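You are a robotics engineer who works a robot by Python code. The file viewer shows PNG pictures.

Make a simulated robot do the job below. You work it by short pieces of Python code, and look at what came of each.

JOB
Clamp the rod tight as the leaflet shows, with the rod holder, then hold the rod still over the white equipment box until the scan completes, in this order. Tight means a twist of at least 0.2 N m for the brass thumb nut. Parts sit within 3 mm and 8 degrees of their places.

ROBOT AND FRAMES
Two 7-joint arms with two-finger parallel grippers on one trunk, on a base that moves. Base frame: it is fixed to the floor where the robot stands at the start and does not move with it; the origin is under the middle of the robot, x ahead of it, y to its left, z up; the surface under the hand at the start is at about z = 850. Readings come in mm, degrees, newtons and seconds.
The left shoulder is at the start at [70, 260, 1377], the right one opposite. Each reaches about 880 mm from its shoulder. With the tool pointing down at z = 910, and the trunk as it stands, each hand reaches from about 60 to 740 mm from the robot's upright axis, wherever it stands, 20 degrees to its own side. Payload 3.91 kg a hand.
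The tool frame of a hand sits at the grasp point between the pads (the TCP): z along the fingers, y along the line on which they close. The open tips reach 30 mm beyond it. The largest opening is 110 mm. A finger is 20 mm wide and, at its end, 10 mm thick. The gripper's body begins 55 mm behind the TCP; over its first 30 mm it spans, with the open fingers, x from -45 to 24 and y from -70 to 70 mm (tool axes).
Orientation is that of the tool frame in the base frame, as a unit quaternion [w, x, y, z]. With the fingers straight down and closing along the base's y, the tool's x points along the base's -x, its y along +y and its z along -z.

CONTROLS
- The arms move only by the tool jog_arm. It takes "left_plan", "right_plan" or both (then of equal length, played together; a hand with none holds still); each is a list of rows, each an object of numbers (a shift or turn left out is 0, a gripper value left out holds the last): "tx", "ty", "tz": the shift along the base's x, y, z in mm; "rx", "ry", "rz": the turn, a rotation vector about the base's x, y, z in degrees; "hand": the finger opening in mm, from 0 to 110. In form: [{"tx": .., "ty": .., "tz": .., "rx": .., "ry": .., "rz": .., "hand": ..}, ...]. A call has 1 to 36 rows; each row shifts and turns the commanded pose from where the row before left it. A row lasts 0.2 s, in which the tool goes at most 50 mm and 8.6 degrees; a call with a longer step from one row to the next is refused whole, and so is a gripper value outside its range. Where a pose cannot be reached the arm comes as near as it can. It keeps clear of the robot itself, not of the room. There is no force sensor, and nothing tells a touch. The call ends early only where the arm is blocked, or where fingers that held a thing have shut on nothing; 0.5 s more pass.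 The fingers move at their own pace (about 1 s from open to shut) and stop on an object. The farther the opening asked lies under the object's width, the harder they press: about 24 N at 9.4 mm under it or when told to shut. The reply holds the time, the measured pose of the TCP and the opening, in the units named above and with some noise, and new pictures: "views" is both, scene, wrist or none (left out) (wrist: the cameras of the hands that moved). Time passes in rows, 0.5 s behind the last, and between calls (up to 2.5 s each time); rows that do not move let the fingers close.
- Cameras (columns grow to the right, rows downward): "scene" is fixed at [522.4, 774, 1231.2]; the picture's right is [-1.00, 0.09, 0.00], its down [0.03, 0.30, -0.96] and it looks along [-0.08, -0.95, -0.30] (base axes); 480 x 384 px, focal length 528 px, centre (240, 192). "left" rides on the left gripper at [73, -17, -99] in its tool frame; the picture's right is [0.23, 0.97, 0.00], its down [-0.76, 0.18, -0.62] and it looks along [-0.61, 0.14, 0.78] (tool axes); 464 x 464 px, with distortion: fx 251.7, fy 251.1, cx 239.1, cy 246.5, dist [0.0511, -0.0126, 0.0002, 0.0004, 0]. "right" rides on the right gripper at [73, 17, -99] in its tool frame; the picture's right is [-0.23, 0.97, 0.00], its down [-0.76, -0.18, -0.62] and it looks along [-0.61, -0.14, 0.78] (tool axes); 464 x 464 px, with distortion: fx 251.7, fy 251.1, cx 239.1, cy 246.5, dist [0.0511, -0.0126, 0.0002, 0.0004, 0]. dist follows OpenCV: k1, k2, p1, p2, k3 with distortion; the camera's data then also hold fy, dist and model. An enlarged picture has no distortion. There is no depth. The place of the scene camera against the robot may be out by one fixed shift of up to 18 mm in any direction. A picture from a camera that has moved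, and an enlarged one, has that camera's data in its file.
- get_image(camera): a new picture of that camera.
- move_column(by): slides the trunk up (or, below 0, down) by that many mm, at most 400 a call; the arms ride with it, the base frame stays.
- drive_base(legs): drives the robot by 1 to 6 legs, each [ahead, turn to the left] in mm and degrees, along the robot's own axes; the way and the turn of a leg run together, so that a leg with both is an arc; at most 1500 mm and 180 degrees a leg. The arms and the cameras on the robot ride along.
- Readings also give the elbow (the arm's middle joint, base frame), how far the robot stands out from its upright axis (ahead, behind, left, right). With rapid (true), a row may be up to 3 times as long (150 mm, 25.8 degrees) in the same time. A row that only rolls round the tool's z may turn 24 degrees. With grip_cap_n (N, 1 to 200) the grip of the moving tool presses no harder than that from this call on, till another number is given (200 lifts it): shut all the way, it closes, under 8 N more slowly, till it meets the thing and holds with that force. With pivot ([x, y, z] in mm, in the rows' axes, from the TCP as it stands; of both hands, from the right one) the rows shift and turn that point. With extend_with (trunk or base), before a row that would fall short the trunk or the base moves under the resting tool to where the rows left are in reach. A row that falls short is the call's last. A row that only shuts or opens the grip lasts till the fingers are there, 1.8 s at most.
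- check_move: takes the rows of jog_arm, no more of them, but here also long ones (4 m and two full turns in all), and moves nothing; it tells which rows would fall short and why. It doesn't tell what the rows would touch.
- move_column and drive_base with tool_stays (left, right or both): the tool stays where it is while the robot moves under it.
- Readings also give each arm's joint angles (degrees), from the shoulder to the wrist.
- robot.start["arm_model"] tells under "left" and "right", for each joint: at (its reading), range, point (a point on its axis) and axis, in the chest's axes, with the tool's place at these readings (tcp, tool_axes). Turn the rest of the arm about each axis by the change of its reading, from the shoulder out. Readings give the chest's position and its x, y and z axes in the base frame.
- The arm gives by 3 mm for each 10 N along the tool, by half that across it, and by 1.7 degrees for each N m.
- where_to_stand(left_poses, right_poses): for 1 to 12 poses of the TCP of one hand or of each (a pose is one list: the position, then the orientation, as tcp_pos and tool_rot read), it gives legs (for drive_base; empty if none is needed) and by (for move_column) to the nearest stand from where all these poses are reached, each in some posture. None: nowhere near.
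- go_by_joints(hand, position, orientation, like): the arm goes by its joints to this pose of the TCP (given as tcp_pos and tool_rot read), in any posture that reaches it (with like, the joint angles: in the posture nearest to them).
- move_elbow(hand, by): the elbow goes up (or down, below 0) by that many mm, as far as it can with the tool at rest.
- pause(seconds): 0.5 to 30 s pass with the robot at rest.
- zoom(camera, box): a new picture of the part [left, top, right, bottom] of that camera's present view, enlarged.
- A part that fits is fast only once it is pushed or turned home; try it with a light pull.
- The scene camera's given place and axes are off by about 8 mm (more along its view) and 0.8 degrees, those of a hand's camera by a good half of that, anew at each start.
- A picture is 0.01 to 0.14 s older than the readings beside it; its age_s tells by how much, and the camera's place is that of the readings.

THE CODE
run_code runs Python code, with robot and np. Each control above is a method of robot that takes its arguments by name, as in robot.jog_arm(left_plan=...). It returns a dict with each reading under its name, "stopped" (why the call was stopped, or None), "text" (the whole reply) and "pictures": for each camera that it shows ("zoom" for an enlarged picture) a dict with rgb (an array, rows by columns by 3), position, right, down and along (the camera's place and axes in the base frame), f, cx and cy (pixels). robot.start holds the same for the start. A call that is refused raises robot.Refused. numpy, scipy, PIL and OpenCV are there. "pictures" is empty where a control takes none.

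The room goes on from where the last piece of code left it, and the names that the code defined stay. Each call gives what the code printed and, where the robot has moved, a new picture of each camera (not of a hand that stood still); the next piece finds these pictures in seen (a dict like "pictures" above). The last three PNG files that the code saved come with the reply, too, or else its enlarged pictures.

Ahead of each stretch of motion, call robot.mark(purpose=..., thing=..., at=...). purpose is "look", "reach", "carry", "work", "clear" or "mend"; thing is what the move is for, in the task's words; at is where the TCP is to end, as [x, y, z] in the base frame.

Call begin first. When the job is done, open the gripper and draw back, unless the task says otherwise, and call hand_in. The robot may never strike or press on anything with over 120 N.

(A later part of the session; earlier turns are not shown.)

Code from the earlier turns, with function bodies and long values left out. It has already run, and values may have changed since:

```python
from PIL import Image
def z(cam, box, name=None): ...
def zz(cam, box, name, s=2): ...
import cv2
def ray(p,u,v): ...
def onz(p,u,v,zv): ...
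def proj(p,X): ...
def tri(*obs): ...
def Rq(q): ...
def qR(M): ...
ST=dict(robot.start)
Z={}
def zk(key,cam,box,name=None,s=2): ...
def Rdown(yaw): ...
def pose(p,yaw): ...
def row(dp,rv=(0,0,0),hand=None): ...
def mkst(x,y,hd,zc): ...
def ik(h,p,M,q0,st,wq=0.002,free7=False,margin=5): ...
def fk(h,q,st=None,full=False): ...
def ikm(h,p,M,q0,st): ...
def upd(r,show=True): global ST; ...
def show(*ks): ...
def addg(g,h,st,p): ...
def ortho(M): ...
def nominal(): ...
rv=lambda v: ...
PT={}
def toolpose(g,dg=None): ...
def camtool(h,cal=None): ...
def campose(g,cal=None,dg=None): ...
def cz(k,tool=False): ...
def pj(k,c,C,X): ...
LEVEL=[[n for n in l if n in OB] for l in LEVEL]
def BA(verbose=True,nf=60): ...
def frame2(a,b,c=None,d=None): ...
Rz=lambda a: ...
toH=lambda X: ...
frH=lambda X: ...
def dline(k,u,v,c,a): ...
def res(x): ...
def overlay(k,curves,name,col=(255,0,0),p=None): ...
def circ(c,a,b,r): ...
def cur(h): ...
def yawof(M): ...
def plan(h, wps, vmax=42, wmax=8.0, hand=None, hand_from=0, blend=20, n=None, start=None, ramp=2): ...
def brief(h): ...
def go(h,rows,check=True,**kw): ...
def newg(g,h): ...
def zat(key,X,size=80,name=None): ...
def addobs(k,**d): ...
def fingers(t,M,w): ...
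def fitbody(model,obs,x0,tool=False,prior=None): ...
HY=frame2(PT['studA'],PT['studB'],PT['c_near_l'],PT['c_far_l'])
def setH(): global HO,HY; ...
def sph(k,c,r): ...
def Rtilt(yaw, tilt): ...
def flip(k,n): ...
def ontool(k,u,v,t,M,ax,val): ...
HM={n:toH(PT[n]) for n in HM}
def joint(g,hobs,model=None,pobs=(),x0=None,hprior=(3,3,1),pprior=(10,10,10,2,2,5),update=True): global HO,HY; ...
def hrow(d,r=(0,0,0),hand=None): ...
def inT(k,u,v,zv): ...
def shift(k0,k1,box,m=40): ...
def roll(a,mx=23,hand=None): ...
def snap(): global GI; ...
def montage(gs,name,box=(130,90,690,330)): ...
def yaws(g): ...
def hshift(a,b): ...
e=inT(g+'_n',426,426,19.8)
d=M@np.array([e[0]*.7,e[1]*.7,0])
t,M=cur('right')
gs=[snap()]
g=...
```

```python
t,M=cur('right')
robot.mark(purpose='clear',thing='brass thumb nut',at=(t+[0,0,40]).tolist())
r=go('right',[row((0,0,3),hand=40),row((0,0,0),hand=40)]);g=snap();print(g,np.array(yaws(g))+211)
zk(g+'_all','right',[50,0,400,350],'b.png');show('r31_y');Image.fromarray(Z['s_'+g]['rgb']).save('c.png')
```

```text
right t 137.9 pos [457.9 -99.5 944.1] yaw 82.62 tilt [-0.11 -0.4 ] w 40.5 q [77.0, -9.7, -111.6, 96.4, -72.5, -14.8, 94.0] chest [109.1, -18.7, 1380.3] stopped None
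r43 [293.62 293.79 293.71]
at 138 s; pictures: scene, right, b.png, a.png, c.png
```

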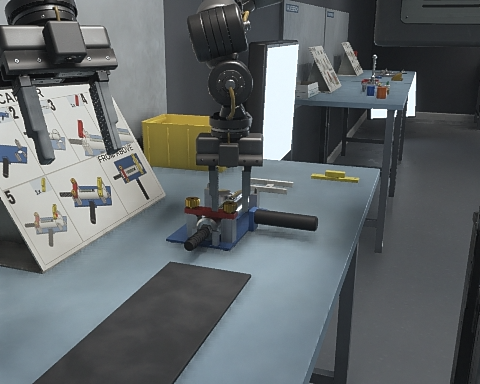

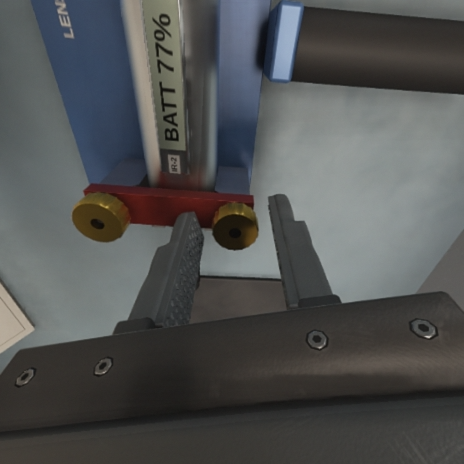

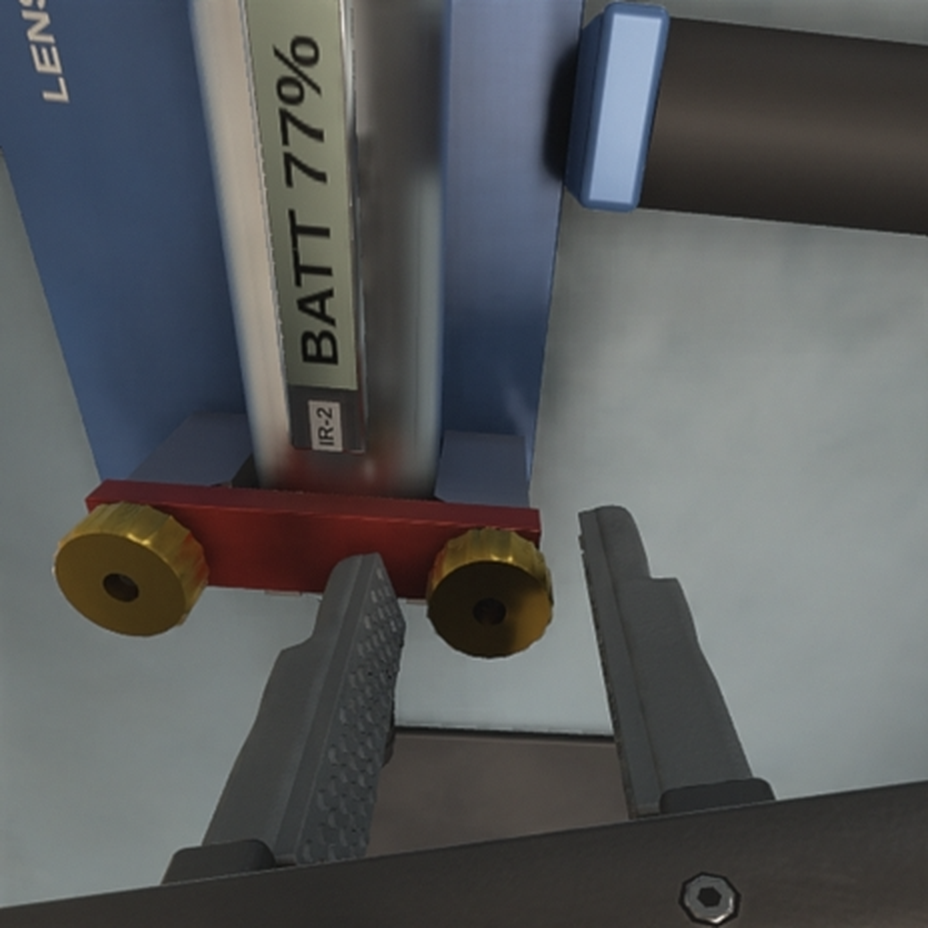

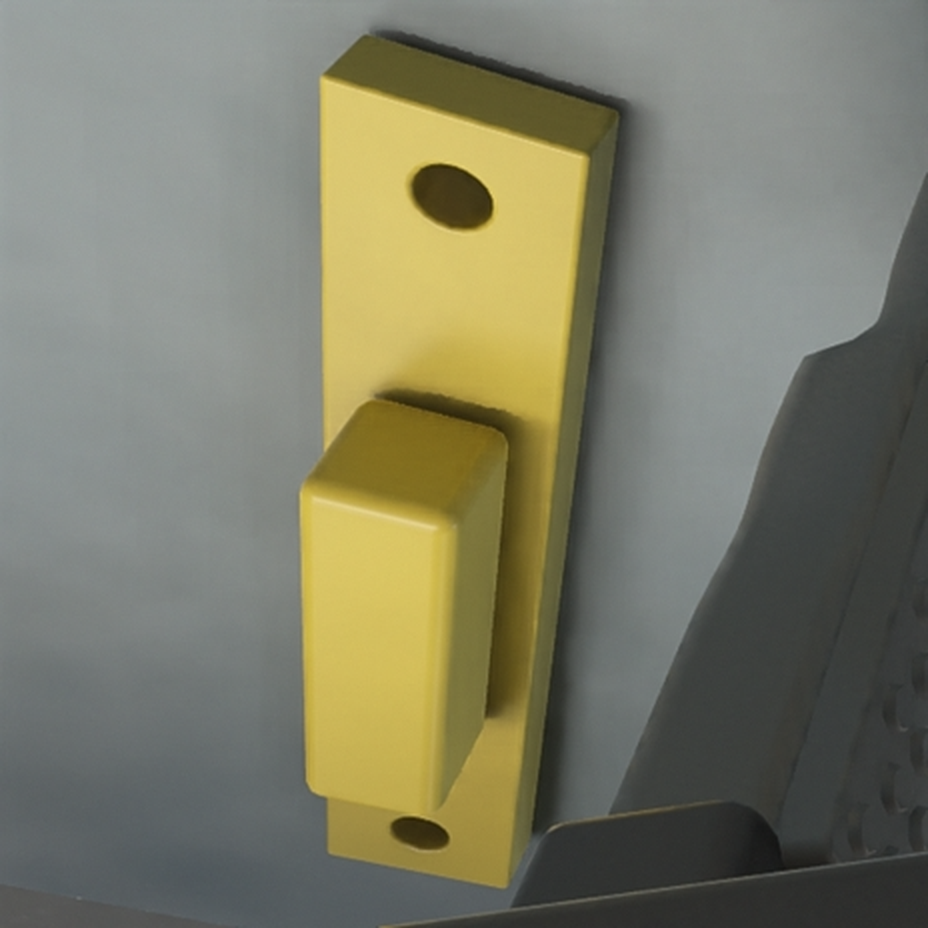

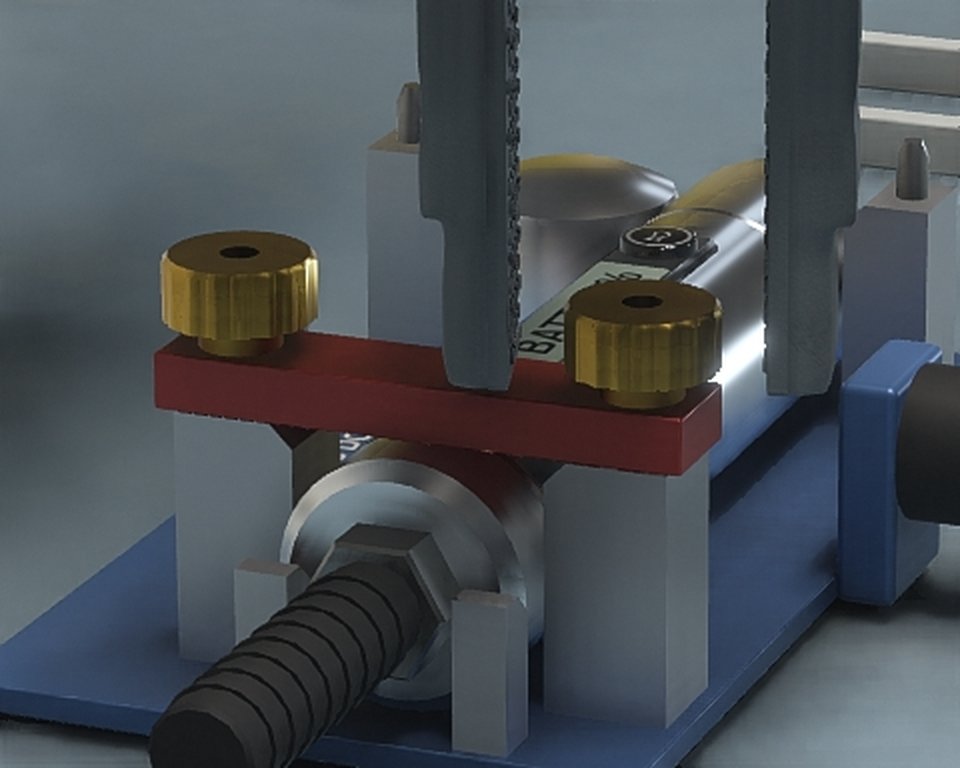

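```python
SH=dict(nutB=(239,252),nutA=(642,301),pinA=(912,140),pinB=(412,84))
joint(g,[(g+'_all',dict(nutB=(121,587),nutA=(490,611),postA_base=(524,436))),('s_'+g,SH)])
addobs('r30_y',yh1=(471.5,194),yh2=(389.5,826),yc1=(376,84),yc2=(584,155),yc3=(461,884),yc4=(306,847),yb2=(603,128),yr1=(348,440),yr2=(462,474),yr3=(422,768))
addobs('r31_y',yh1=(452,197),yh2=(419,833),yc1=(320,76),yc2=(588,154),yc3=(508,888),yc4=(328,853),yb2=(620,110),yr1=(302,493),yr2=(451,528),yr3=(434,815))
addobs('s_yel',yh1=(303,359),yh2=(782,404),yc1=(251,369),yc2=(273,344),yc3=(832,396),yc4=(817,423))
LEVEL.append(['yh1','yh2','yc1','yc2','yc3','yc4']);BA(False)
YC=(PT['yh1']+PT['yh2'])/2;YY=frame2(PT['yh2'],PT['yh1']);print(YC,YY)
for n in PT:
    if n[0]=='y':print(n,Rz(YY).T@(PT[n]-YC))
```

```text
dg [-0.47  0.72  0.45  0.01  0.01  0.  ] holder shift [ 1.    0.07 -0.26] sd [0.11 0.28 0.07]
tool in holder [-35.11  -1.17 945.08] yaw 107.23 tilt [ 0.06 -0.37]
chi2 124.04666910956674 244 2
scene [-11.45  -4.87 -14.44  -0.     0.38   0.46] sd [1.01 1.61 1.19 0.05 0.05 0.04]
left [-0.   -2.99 10.54 -0.46  0.11  0.07] sd [0.3  0.23 0.37 0.07 0.08 0.05]
right [ 2.11  2.61  5.12 -0.1   0.16 -0.51] sd [0.38 0.34 0.41 0.1  0.13 0.07]
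fing [ 9.71  0.48 30.  ] sd [0.06 0.17 0.01]
l0 [-0.55 -0.53  0.66 -0.01  0.02  0.13]
l1 [ 0.51  0.46 -0.39 -0.01  0.06 -0.02]
l2 [ 0.13  0.48 -0.36  0.04 -0.07 -0.04]
l5 [ 0.04 -0.13  0.57  0.01  0.04 -0.04]
l6 [ 0.18  0.   -0.06  0.    0.01  0.02]
r0 [-0.2   0.1   0.06 -0.01 -0.04  0.01]
r1 [ 0.08  0.14 -0.51  0.01  0.   -0.01]
r2 [-0.36  0.31 -0.64  0.02  0.02  0.01]
r3 [ 0.2  -0.38  0.63 -0.01  0.01 -0.01]
r30 [ 0.67 -0.33  0.1  -0.   -0.01  0.02]
r31 [-0.34  0.16 -0.22 -0.05  0.   -0.08]
r7 [-0.33 -0.05  0.11 -0.    0.01 -0.  ]
r8 [ 0.02 -0.21  0.11 -0.   -0.   -0.  ]
[ 163.02 -507.69  856.58] -23.713602349338704
yh1 [51.01  0.   -0.  ]
yh2 [-51.01  -0.     0.  ]
yc1 [59.87 10.86 -0.04]
yc2 [ 59.91 -10.85  -0.09]
yc3 [-59.86 -11.01  -0.13]
yc4 [-59.74  10.83  -0.07]
yb2 [ 60.02 -10.95  -7.65]
yr1 [24.17  6.06 14.08]
yr2 [23.5  -6.35 13.34]
yr3 [-24.23  -6.44  13.34]
at 138 s; pictures: none, as the robot has not moved
```

```python
t,M=toolpose(g)
T=np.array([YC[0],YC[1],YC[2]+33])
robot.mark(purpose='reach',thing='yellow bar',at=T.tolist())
rows=plan('right',[(t+[0,0,50],None),(T+[8,12,80],Rdown(YY+180)),(T+[0,0,40],None),(T,None)],vmax=42,wmax=8.4,blend=25,start=(t,M),ramp=3)
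print(len(rows));r=go('right',rows)
g='r44';GI=45;newg(g,'right');zk(g+'_y','right',[130,60,350,280]);overlay(g+'_y',[[PT[n]] for n in PT if n[0]=='y'],'a.png');zk('s_y44','scene',[290,145,370,209],'b.png')
```

```text
18
right t 141.9 pos [ 161.8 -506.6  890.1] yaw 156.10 tilt [-0.2   0.16] w 40.5 q [63.7, 76.1, -125.2, 123.7, -36.3, -34.7, -53.8] chest [106.8, -17.4, 1381.7] stopped None
at 142 s; pictures: scene, right, a.png, b.png
```

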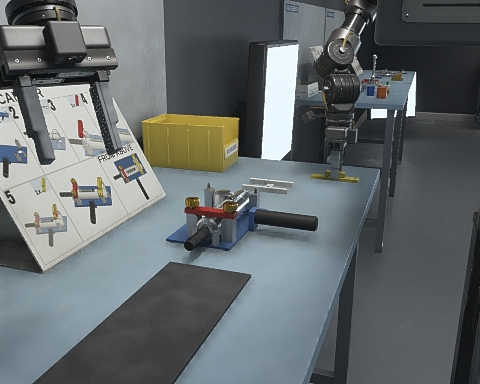

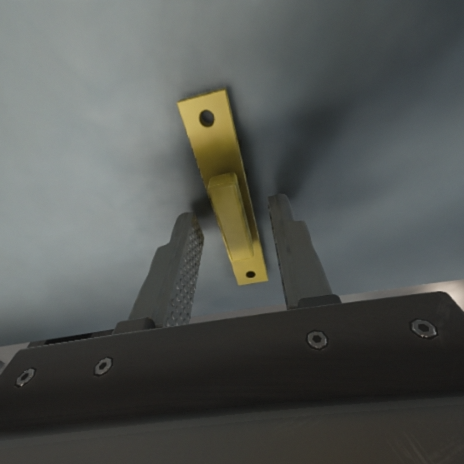

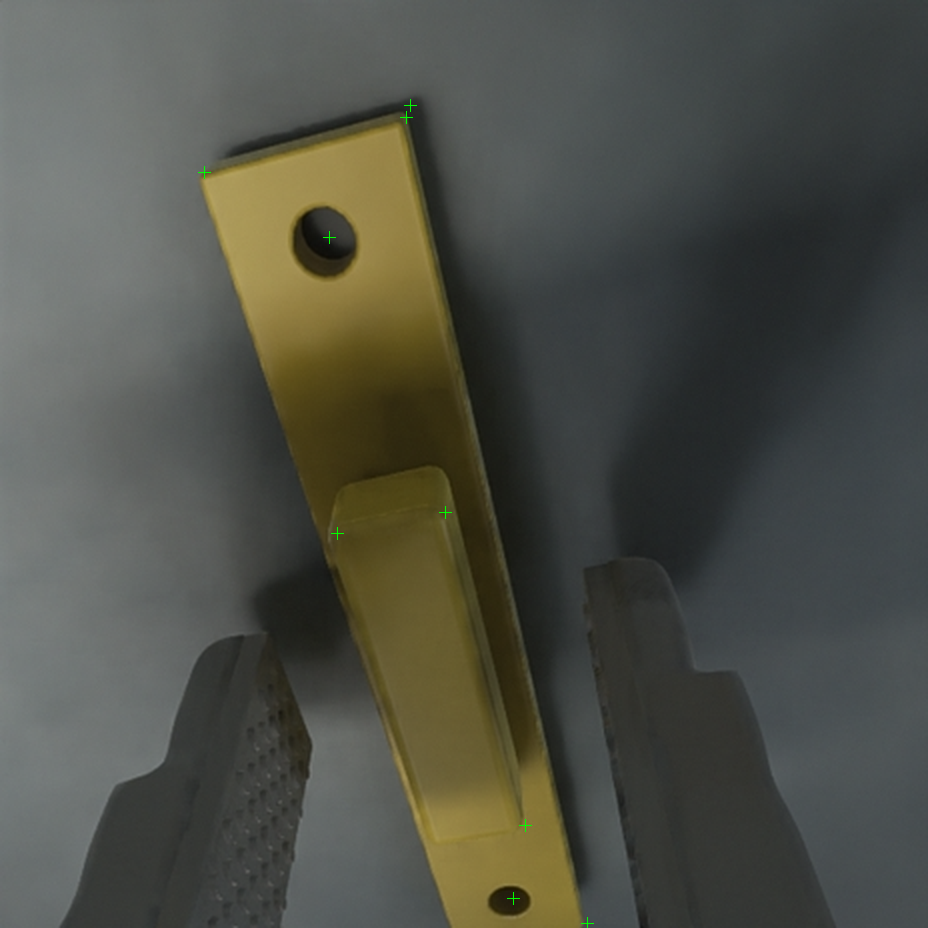

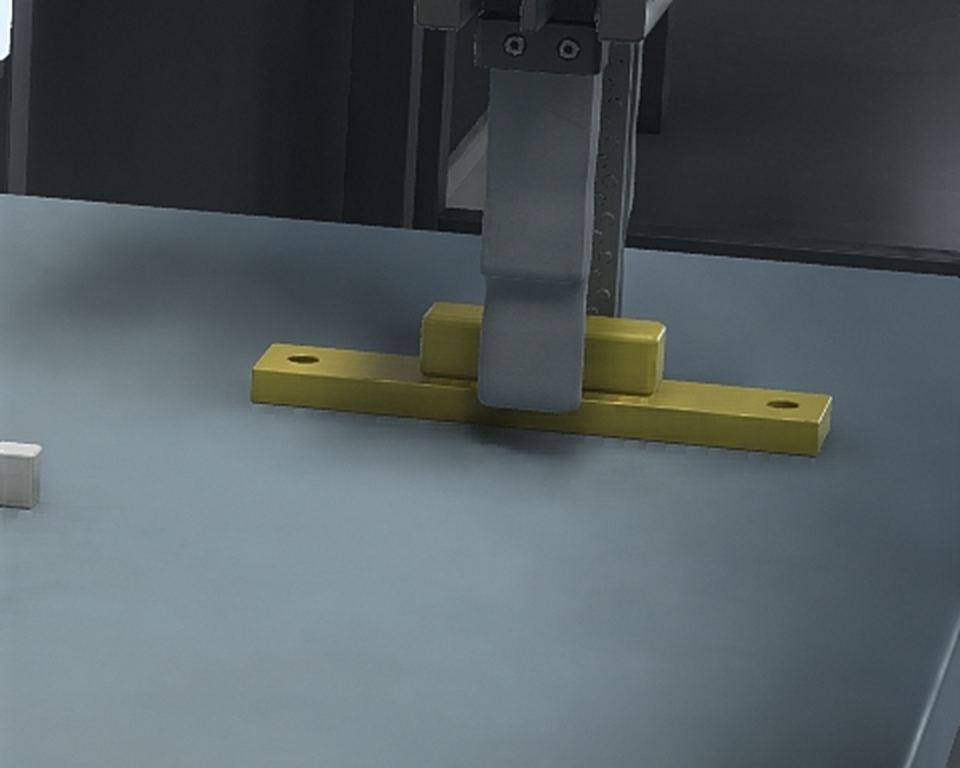

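```python
addobs('r44_y',yh1=(325,243.5),yh2=(510,901),yc1=(200,178),yc2=(403,122));BA(False)
t,M=toolpose('r44');YC=(PT['yh1']+PT['yh2'])/2;print(M.T@(YC-t))
d=YC+[0,0,31.8]-t;d[:2]*=.8
r=go('right',[row(d,hand=0),row((0,0,0),hand=0)])
assert 10<ST['right_gripper_width']<16
t=t+d;T=frH([18.2,-150,962.5])
robot.mark(purpose='carry',thing='yellow bar',at=frH([18.2,-150,941]).tolist())
rows=plan('right',[(t+[0,0,25],None),(t+[25,20,95],None),(T+[0,0,28],Rdown(HY+180)),(T,None)],vmax=42,blend=30,start=(t,M))
r=go('right',rows)
g='r45';newg(g,'right');zk(g+'_a','right',[160,70,280,190],'a.png');zk(g+'_b','right',[200,205,290,295],'b.png');zk('s_'+g,'scene',[185,155,275,227],'c.png')
```

```text
chi2 125.72218671546332 252 3
scene [-11.4   -4.73 -14.33  -0.     0.38   0.46] sd [1.   1.58 1.17 0.05 0.05 0.04]
left [ 0.05 -3.   10.47 -0.46  0.11  0.07] sd [0.29 0.23 0.36 0.07 0.08 0.05]
right [ 2.14  2.67  5.04 -0.09  0.17 -0.49] sd [0.37 0.33 0.38 0.1  0.13 0.07]
fing [ 9.71  0.52 30.  ] sd [0.06 0.16 0.01]
l0 [-0.54 -0.52  0.67 -0.01  0.02  0.13]
l1 [ 0.53  0.44 -0.4  -0.01  0.06 -0.02]
l2 [ 0.15  0.5  -0.35  0.05 -0.07 -0.04]
l5 [ 0.04 -0.1   0.55  0.01  0.03 -0.04]
l6 [ 0.18  0.04 -0.08  0.    0.01  0.02]
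r0 [-0.16  0.14  0.02 -0.   -0.04  0.02]
r1 [ 0.09  0.21 -0.5   0.01  0.   -0.02]
r2 [-0.34  0.36 -0.62  0.02  0.02  0.01]
r3 [ 0.19 -0.36  0.62 -0.    0.01 -0.01]
r30 [ 0.61 -0.23  0.18 -0.   -0.02  0.01]
r31 [-0.38  0.28 -0.17 -0.04 -0.01 -0.09]
r44 [ 0.06 -0.48 -0.11 -0.    0.01  0.01]
r7 [-0.37 -0.06  0.13 -0.    0.01 -0.  ]
r8 [-0.02 -0.2   0.12 -0.    0.   -0.  ]
[ 1.7   0.11 32.67]
right t 142.6 pos [ 163.8 -508.1  888. ] yaw 156.10 tilt [-0.2   0.16] w 13.1 q [63.7, 75.8, -125.1, 123.5, -36.5, -34.5, -53.5] chest [106.7, -17.8, 1381.7] stopped None
right t 145.9 pos [ 444.7 -255.4  961.8] yaw 156.10 tilt [ 0.22 -0.05] w 13.1 q [81.6, 14.2, -113.4, 112.2, -69.0, -17.3, 11.0] chest [107.0, -17.5, 1381.8] stopped None
at 146 s; pictures: scene, right, a.png, b.png, c.png
```

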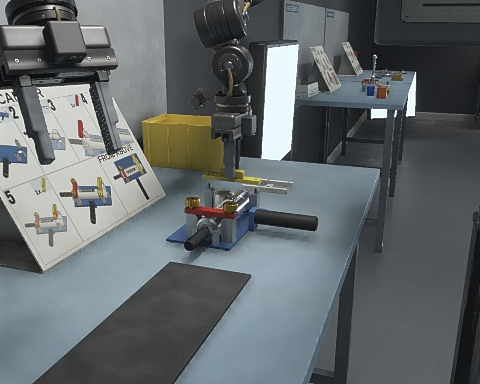

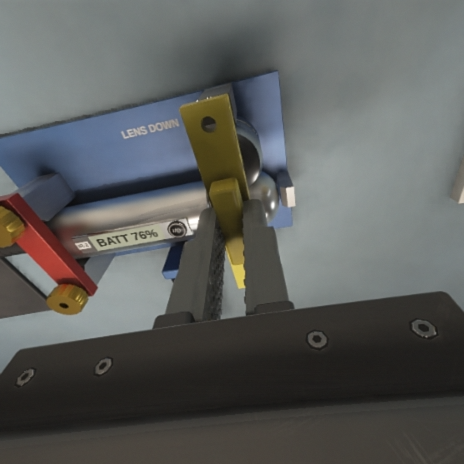

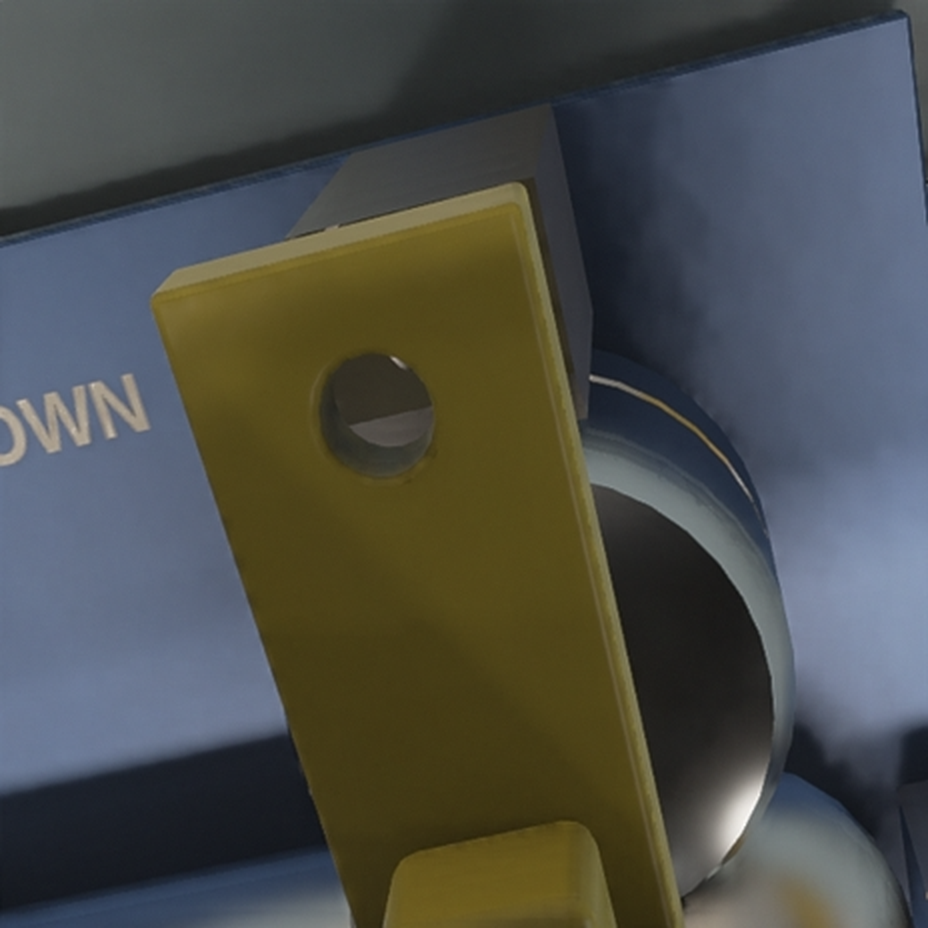

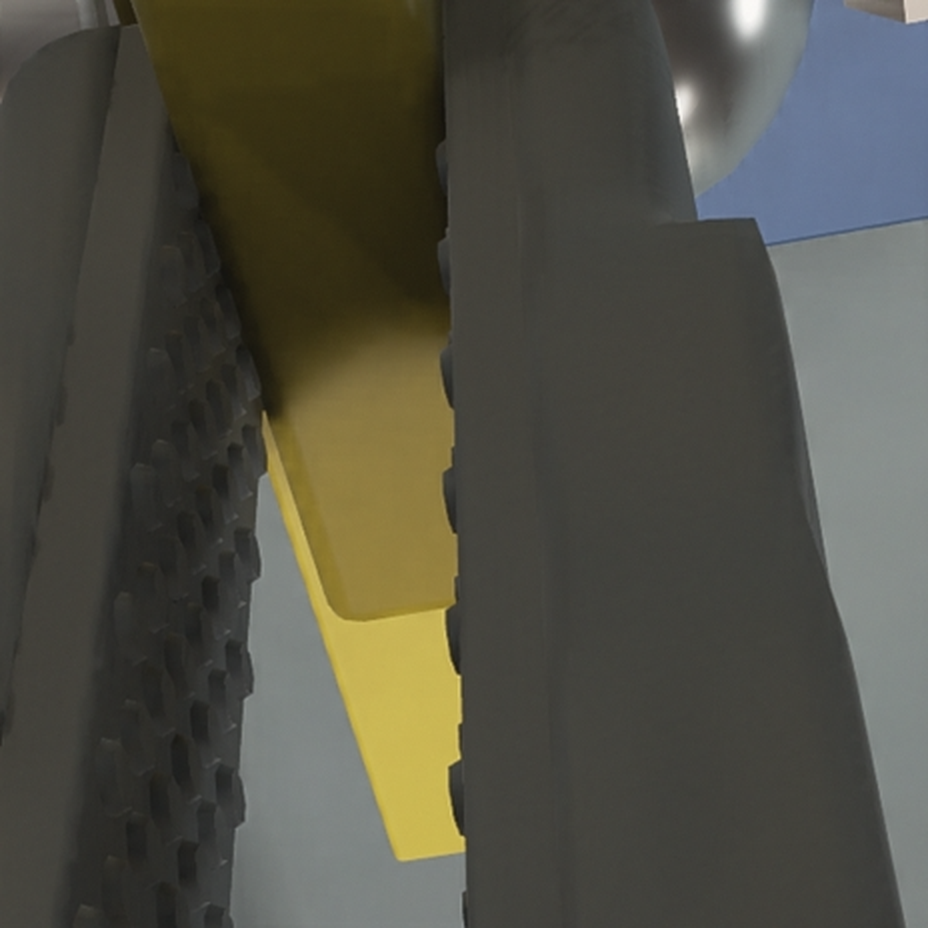

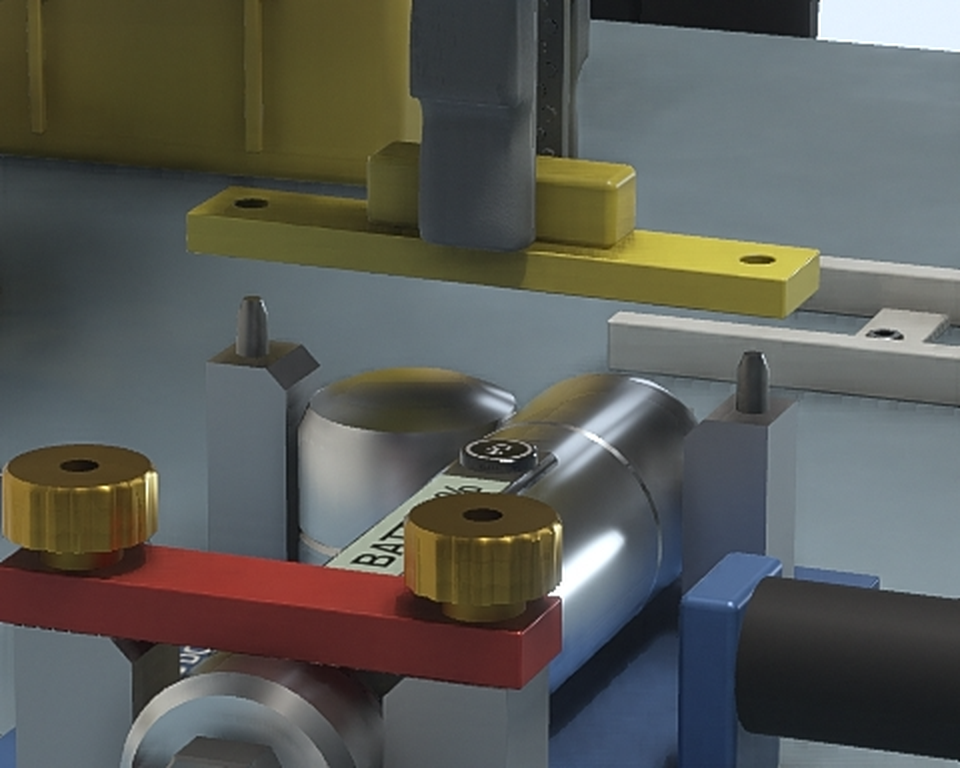

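```python
zk(g+'_c','right',[25,255,105,335],'a.png')
YM=dict(hB=(51,0,0),hA=(-51,0,0),c1=(59.9,10.9,0),c2=(59.9,-10.9,0),c3=(-59.9,-10.9,0),c4=(-59.9,10.9,0))
HM['c_far_r']=np.array([74.95,-190,857.35])
def blob(k,uv,r=60,thr=None):
    im=Z[k]['rgb'].astype(float).sum(2);u,v=map(int,uv);p=im[v-r:v+r,u-r:u+r]
    thr=thr or (np.percentile(p,8)+np.percentile(p,80))/2
    n,lab,st,ce=cv2.connectedComponentsWithStats((p<thr).astype(np.uint8));i=1+np.argmax(st[1:,4])
    return (u-r+st[i,0]+st[i,2]/2,v-r+st[i,1]+st[i,3]/2)
uvA=blob(g+'_c',proj(cz(g+'_c'),frH(HM['nutA'])),75);print(uvA)
SH2=dict(nutB=(79,466),nutA=(483,514),pinA=(752,353),pinB=(252,297))
xp=joint(g,[(g+'_a',dict(ppB_fr=(534,178),c_far_r=(909,18))),(g+'_c',dict(nutA=uvA)),('s_'+g,SH2)],
 YM,[(g+'_a',dict(hB=(375,417),c1=(150,297),c2=(517,201))),(g+'_b',dict(c4=(397,862))),('s_'+g,dict(hB=(251,203),hA=(757,260),c1=(186,212),c3=(820,251),c4=(786,281)))],x0=[18.2,-150,930,0,0,0],hprior=(.3,.3,.1))
overlay(g+'_c',[[frH(HM['nutA'])]],'a.png')
```

```text
(np.float64(447.0), np.float64(584.5))
  res r45_a c_far_r [ 0.9  -2.91]
dg [-1.13  0.03  0.68 -0.06 -0.16  0.02] holder shift [-0.11 -0.03  0.03] sd [0.1  0.2  0.05]
part in holder [  17.42 -149.15  931.34    0.37   -0.61    0.45] sd [0.1  0.14 0.11 0.56 0.09 0.08]
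tool in holder [  17.69 -149.32  963.07] yaw 180.56 tilt [0.43 0.12]
at 146 s; pictures: a.png
```

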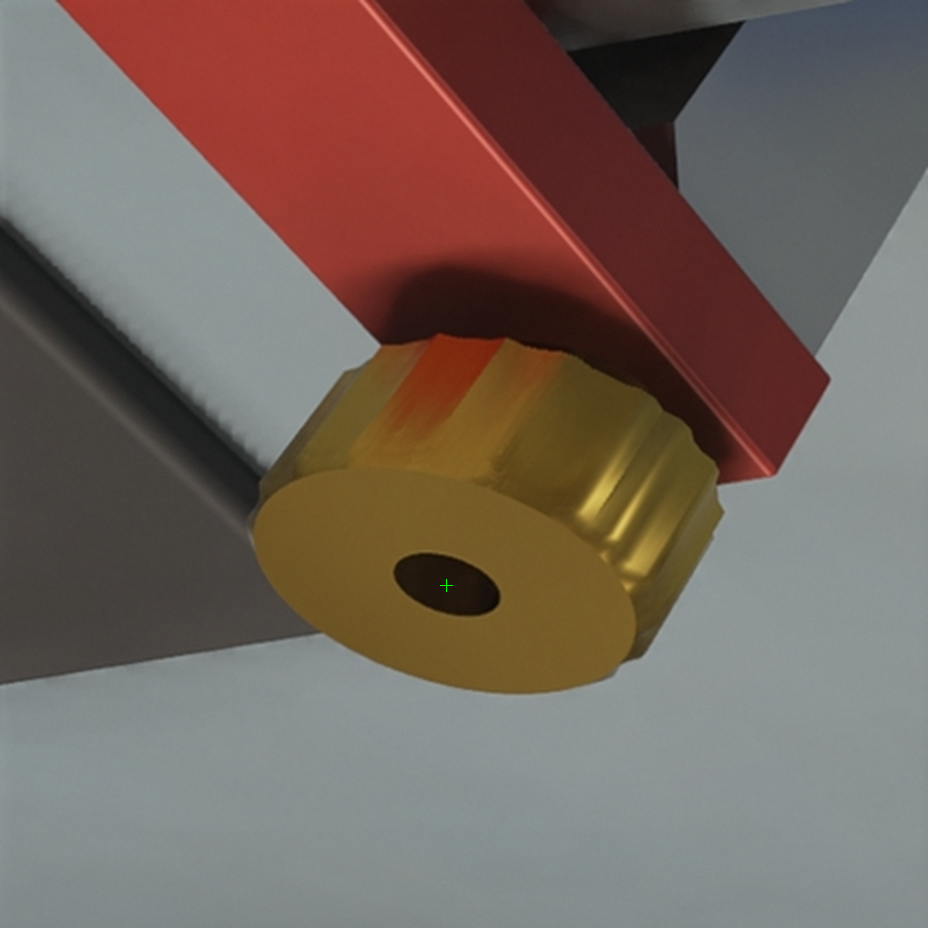

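```python
r=go('right',[hrow((.6,-.45,-4.5),(-.1,.35,-.35)),hrow((.35,-.25,-3.5),(0,.2,-.2)),hrow((0,0,-1.5))])
g='r46';newg(g,'right');zk(g+'_a','right',[160,70,280,190],'a.png');zk(g+'_b','right',[200,205,290,295]);zk('s_'+g,'scene',[185,155,275,227],'c.png');zk(g+'_c','right',[25,255,105,335]);zk(g+'_d','right',[230,40,310,120],'b.png')
```

```text
right t 146.8 pos [ 445.6 -256.   952.7] yaw 155.29 tilt [-0.22  0.05] w 13.1 q [80.5, 14.1, -113.7, 110.4, -68.5, -17.3, 10.0] chest [106.8, -17.7, 1381.8] stopped None
at 147 s; pictures: scene, right, a.png, c.png, b.png
```

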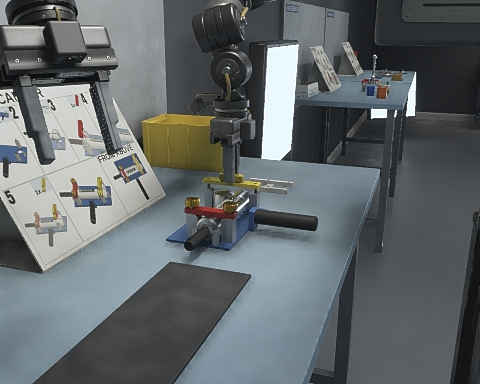

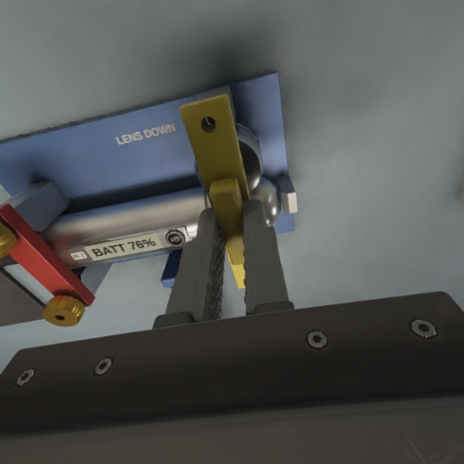

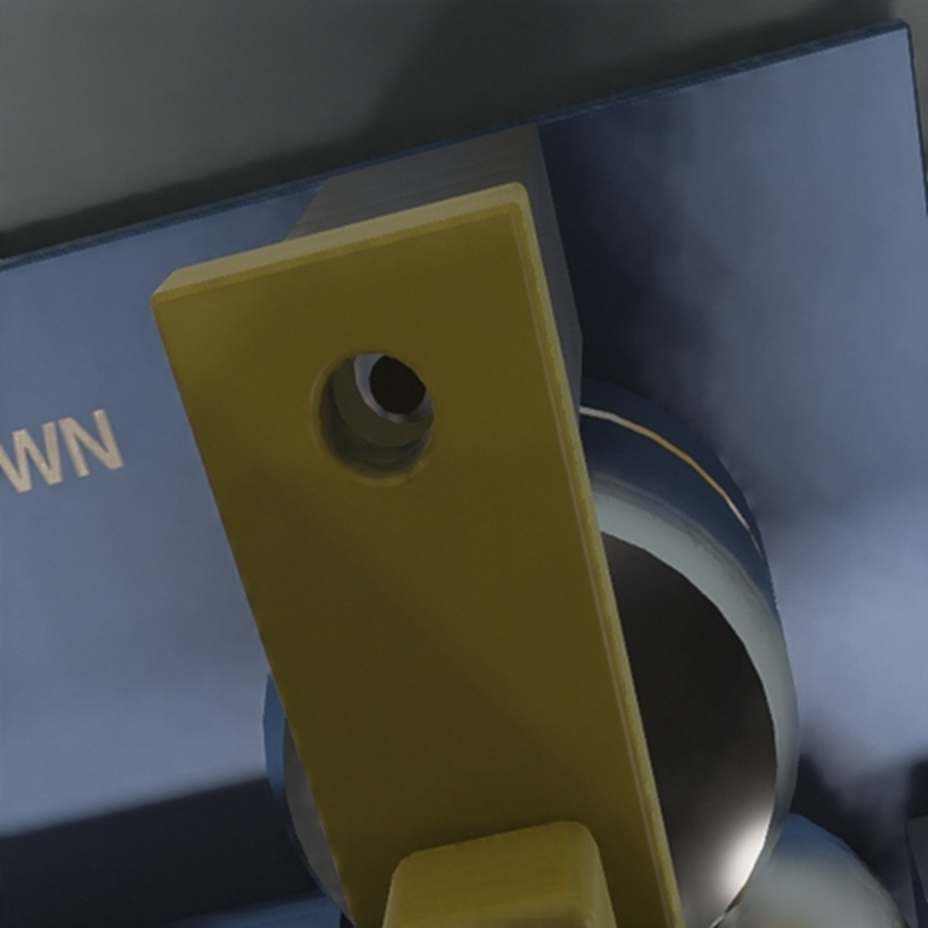

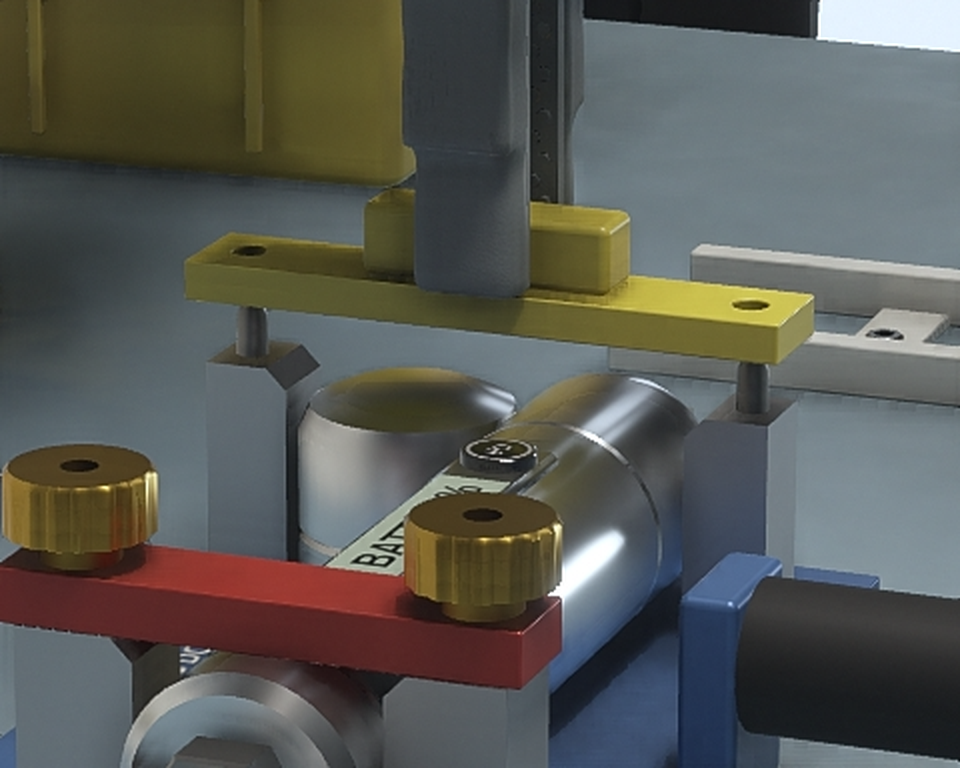

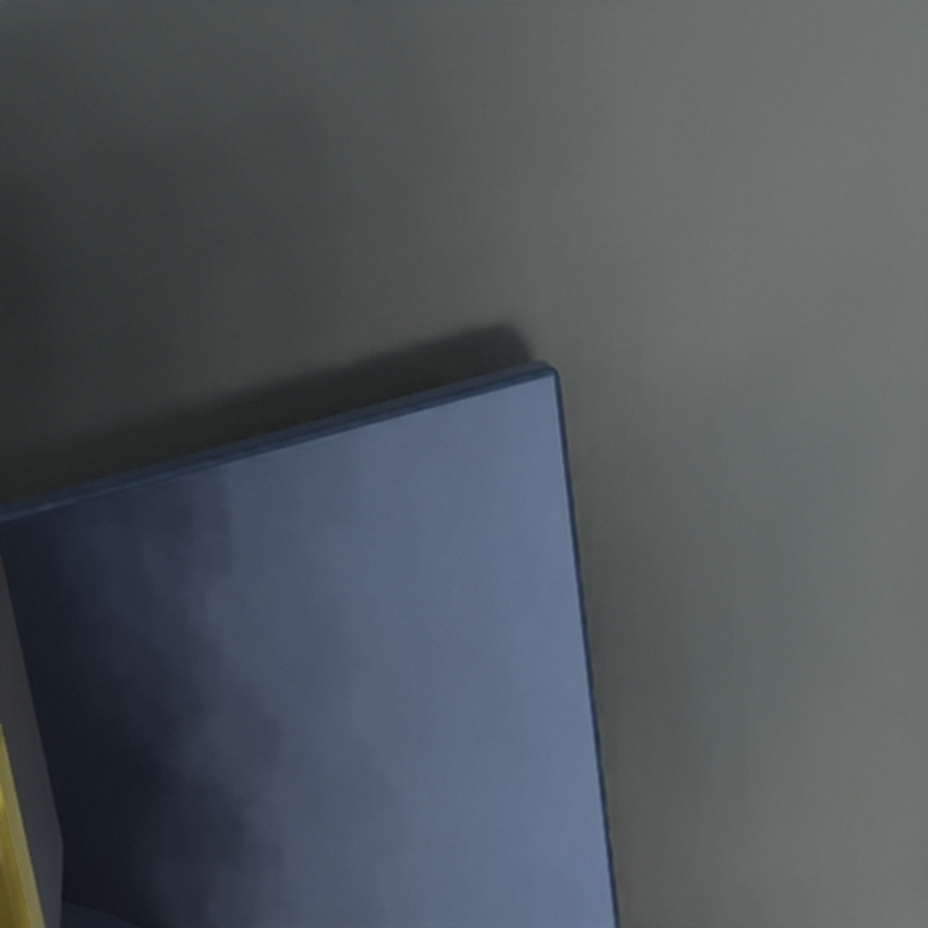

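```python
uvA=blob(g+'_c',proj(cz(g+'_c'),frH(HM['nutA'])),75)
xp=joint(g,[(g+'_a',dict(pinB=(397,383))),(g+'_d',dict(c_far_r=(558,371))),(g+'_c',dict(nutA=uvA)),('s_'+g,dict(nutB=(79,466),nutA=(483,514)))],
 YM,[(g+'_a',dict(hB=(375,417),c1=(150,297),c2=(517,201))),(g+'_b',dict(c4=(397,862))),('s_'+g,dict(hB=(249,251),hA=(751,305),c1=(184,261),c3=(815,296),c4=(780,326)))],x0=[18.2,-150,922,0,0,0],hprior=(.1,.1,.05))
d=np.array([18.17-xp[0],-150-xp[1],909.7-xp[2]]);print(d)
assert np.hypot(*d[:2])<1.5
robot.mark(purpose='work',thing='yellow bar',at=frH([18.2,-150,941]).tolist())
r=go('right',[hrow((d[0]*.7,d[1]*.7,-2))]+[hrow((0,0,(d[2]+2-7.5)/5))]*5)
g='r47';newg(g,'right');zk(g+'_a','right',[160,70,280,190],'a.png');zk('s_'+g,'scene',[185,155,275,227],'c.png')
```

```text
dg [-0.64  0.33  1.   -0.   -0.09  0.04] holder shift [-0.04 -0.01 -0.02] sd [0.07 0.1  0.04]
part in holder [  18.38 -149.4   921.97    0.33    0.04   -0.24] sd [0.09 0.12 0.1  0.55 0.09 0.08]
tool in holder [  18.99 -149.45  953.7 ] yaw 179.83 tilt [-0.16 -0.06]
[ -0.21  -0.6  -12.27]
right t 148.2 pos [ 445.1 -256.3  940.7] yaw 155.29 tilt [-0.22  0.05] w 13.1 q [78.9, 14.1, -114.3, 108.3, -67.4, -18.2, 7.8] chest [105.1, -17.7, 1382.9] stopped None
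at 148 s; pictures: scene, right, a.png, c.png
```

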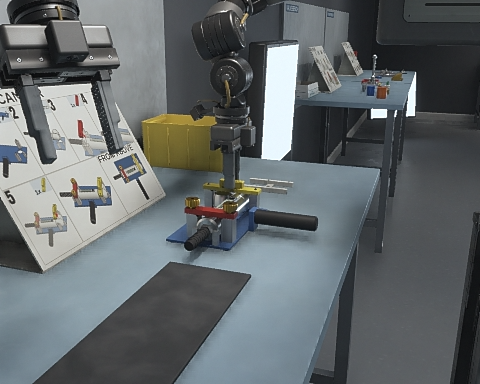

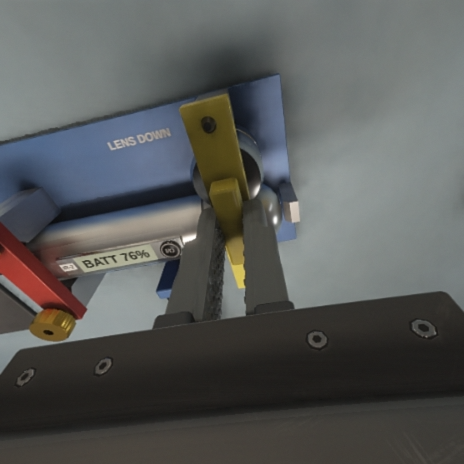

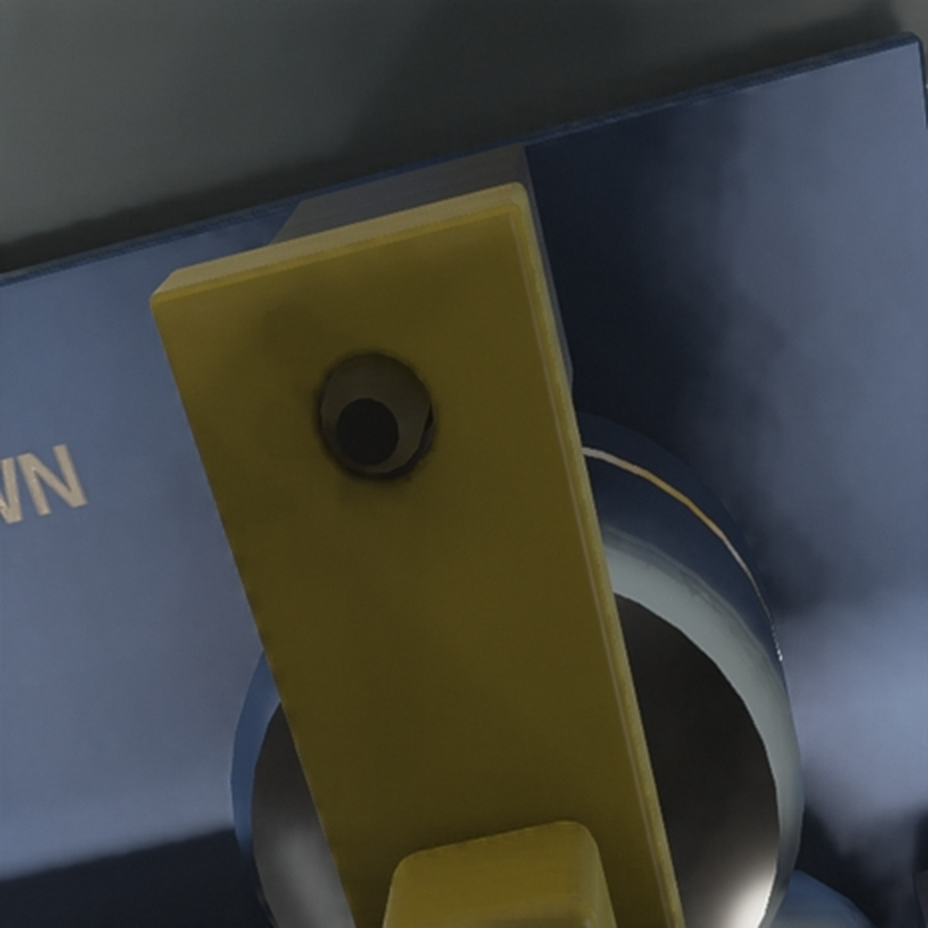

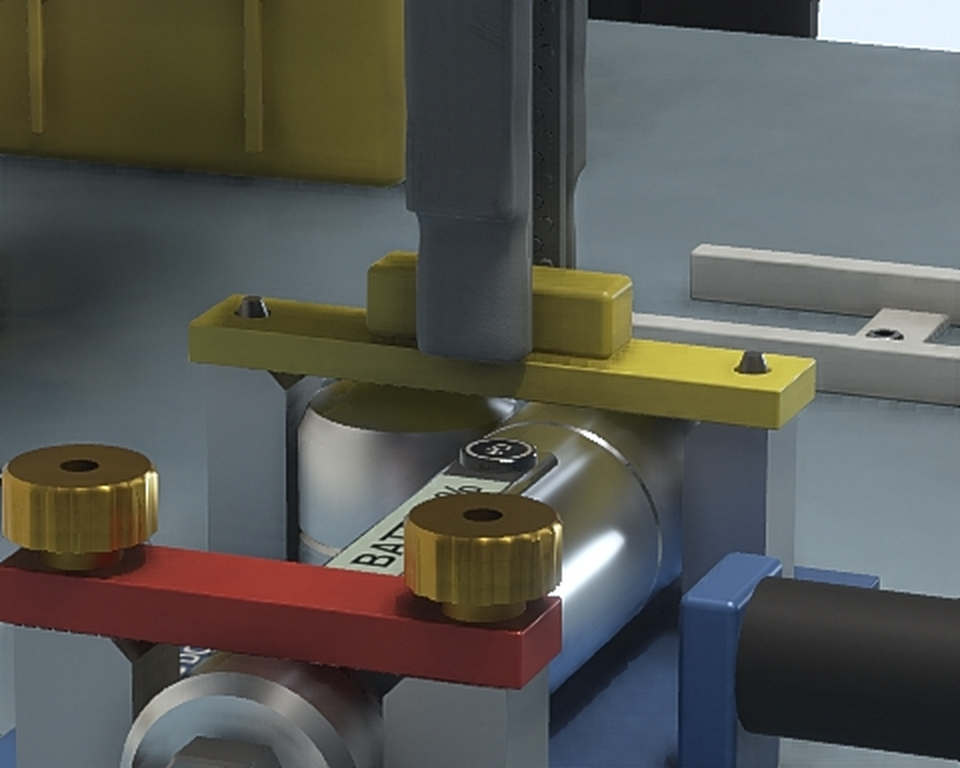

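```python
r=go('right',[row((0,0,4)),row((0,0,4)),row((0,0,3.3))])
g='r48';newg(g,'right');zk(g+'_a','right',[160,70,280,190],'a.png');zk('s_'+g,'scene',[185,155,275,227],'c.png')
print('bar',shift('s_r47','s_r48',(540,255,650,400)),'bracket',shift('s_r47','s_r48',(670,540,800,740)),'nut',shift('s_r47','s_r48',(395,480,570,640)))
```

```text
right t 149.1 pos [ 445.3 -257.7  940.5] yaw 155.51 tilt [-0.34  0.07] w 13.1 q [79.8, 13.9, -115.1, 109.0, -66.7, -17.9, 8.4] chest [109.8, -18.5, 1381.1] stopped None
bar [-6.39 -2.4   0.97] bracket [-3.85 -2.73  0.99] nut [-2.18 -1.86  0.95]
at 149 s; pictures: scene, a.png, c.png
```

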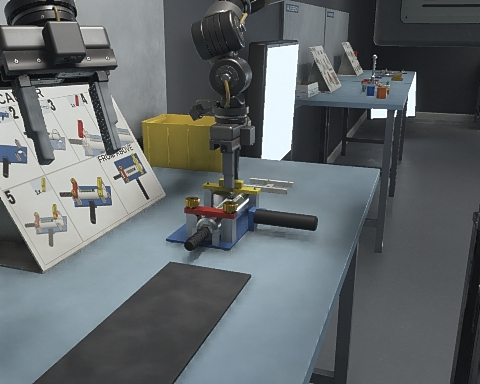

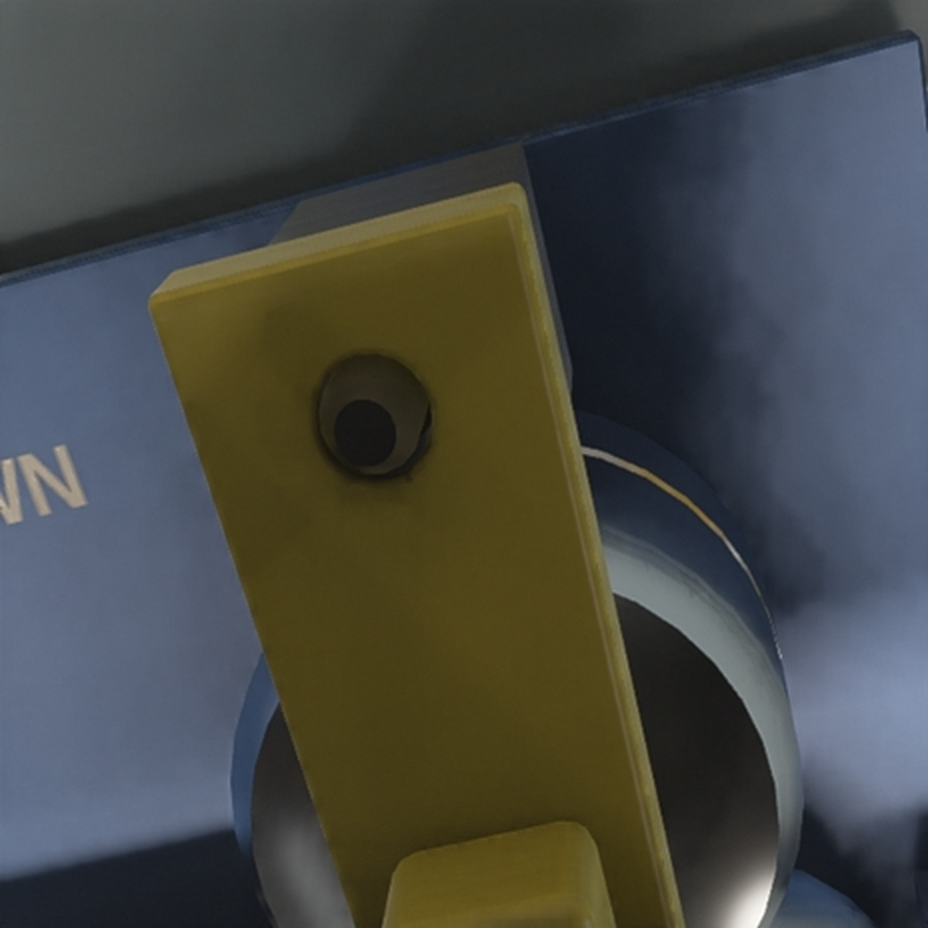

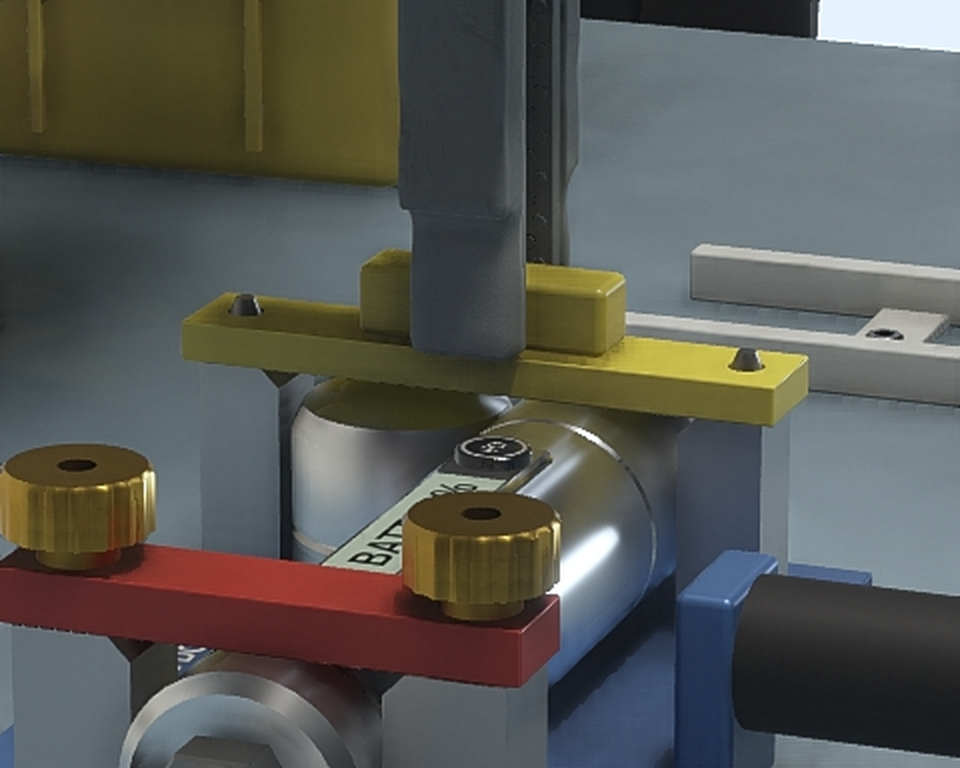

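```python
t,M=cur('right')
for PK,y,tl in[((300,-560,1100),215,30),((250,-600,1100),215,32),((200,-650,1120),215,35),((300,-560,1050),215,30),((350,-500,1080),220,30)]:
    rows=[row((0,0,-3)),row((0,0,0),hand=60)]+plan('right',[(t+[0,0,55],None),(PK,Rtilt(y,tl))],vmax=46,blend=40)
    print(len(rows),robot.check_move(right_plan=rows)['text'],ikm('right',np.array(PK,float),Rtilt(y,tl),np.array(ST['right_joint angles']),ST))
```

```text
14 every row is in reach (array([ 114.25,   41.76, -142.08,  122.47,  -79.67,    6.5 ,  -74.1 ]), np.float64(0.0007394263553846281), np.float64(4.331138618377651))
15 every row is in reach (array([ 116.43,   50.51, -145.72,  124.25,  -83.69,    1.39,  -79.71]), np.float64(0.0015706998646306588), np.float64(0.30843769034648005))
16 right hand would fall short: row 14, 15, 16 (row 14: joint 3, 5 at its end (1 is at the shoulder); short by 21.0 mm and 3.0 degrees; another posture of the arm reaches the last pose; with extend_with the robot looks for a place from which the rows are in reach) (array([ 124.22,   59.69, -151.7 ,  123.05,  -90.04,   -2.16,  -89.67]), np.float64(0.005891979230145522), np.float64(-6.042869880640922))
14 every row is in reach (array([ 105.37,   41.58, -140.36,  118.03,  -78.09,    0.86,  -74.34]), np.float64(0.000592801882088442), np.float64(5.906289720412829))
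14 every row is in reach (array([ 108.98,   28.84, -138.67,  120.  ,  -75.7 ,    8.37,  -68.23]), np.float64(0.00037794479293580443), np.float64(8.298949271848173))
at 149 s; pictures: scene
```

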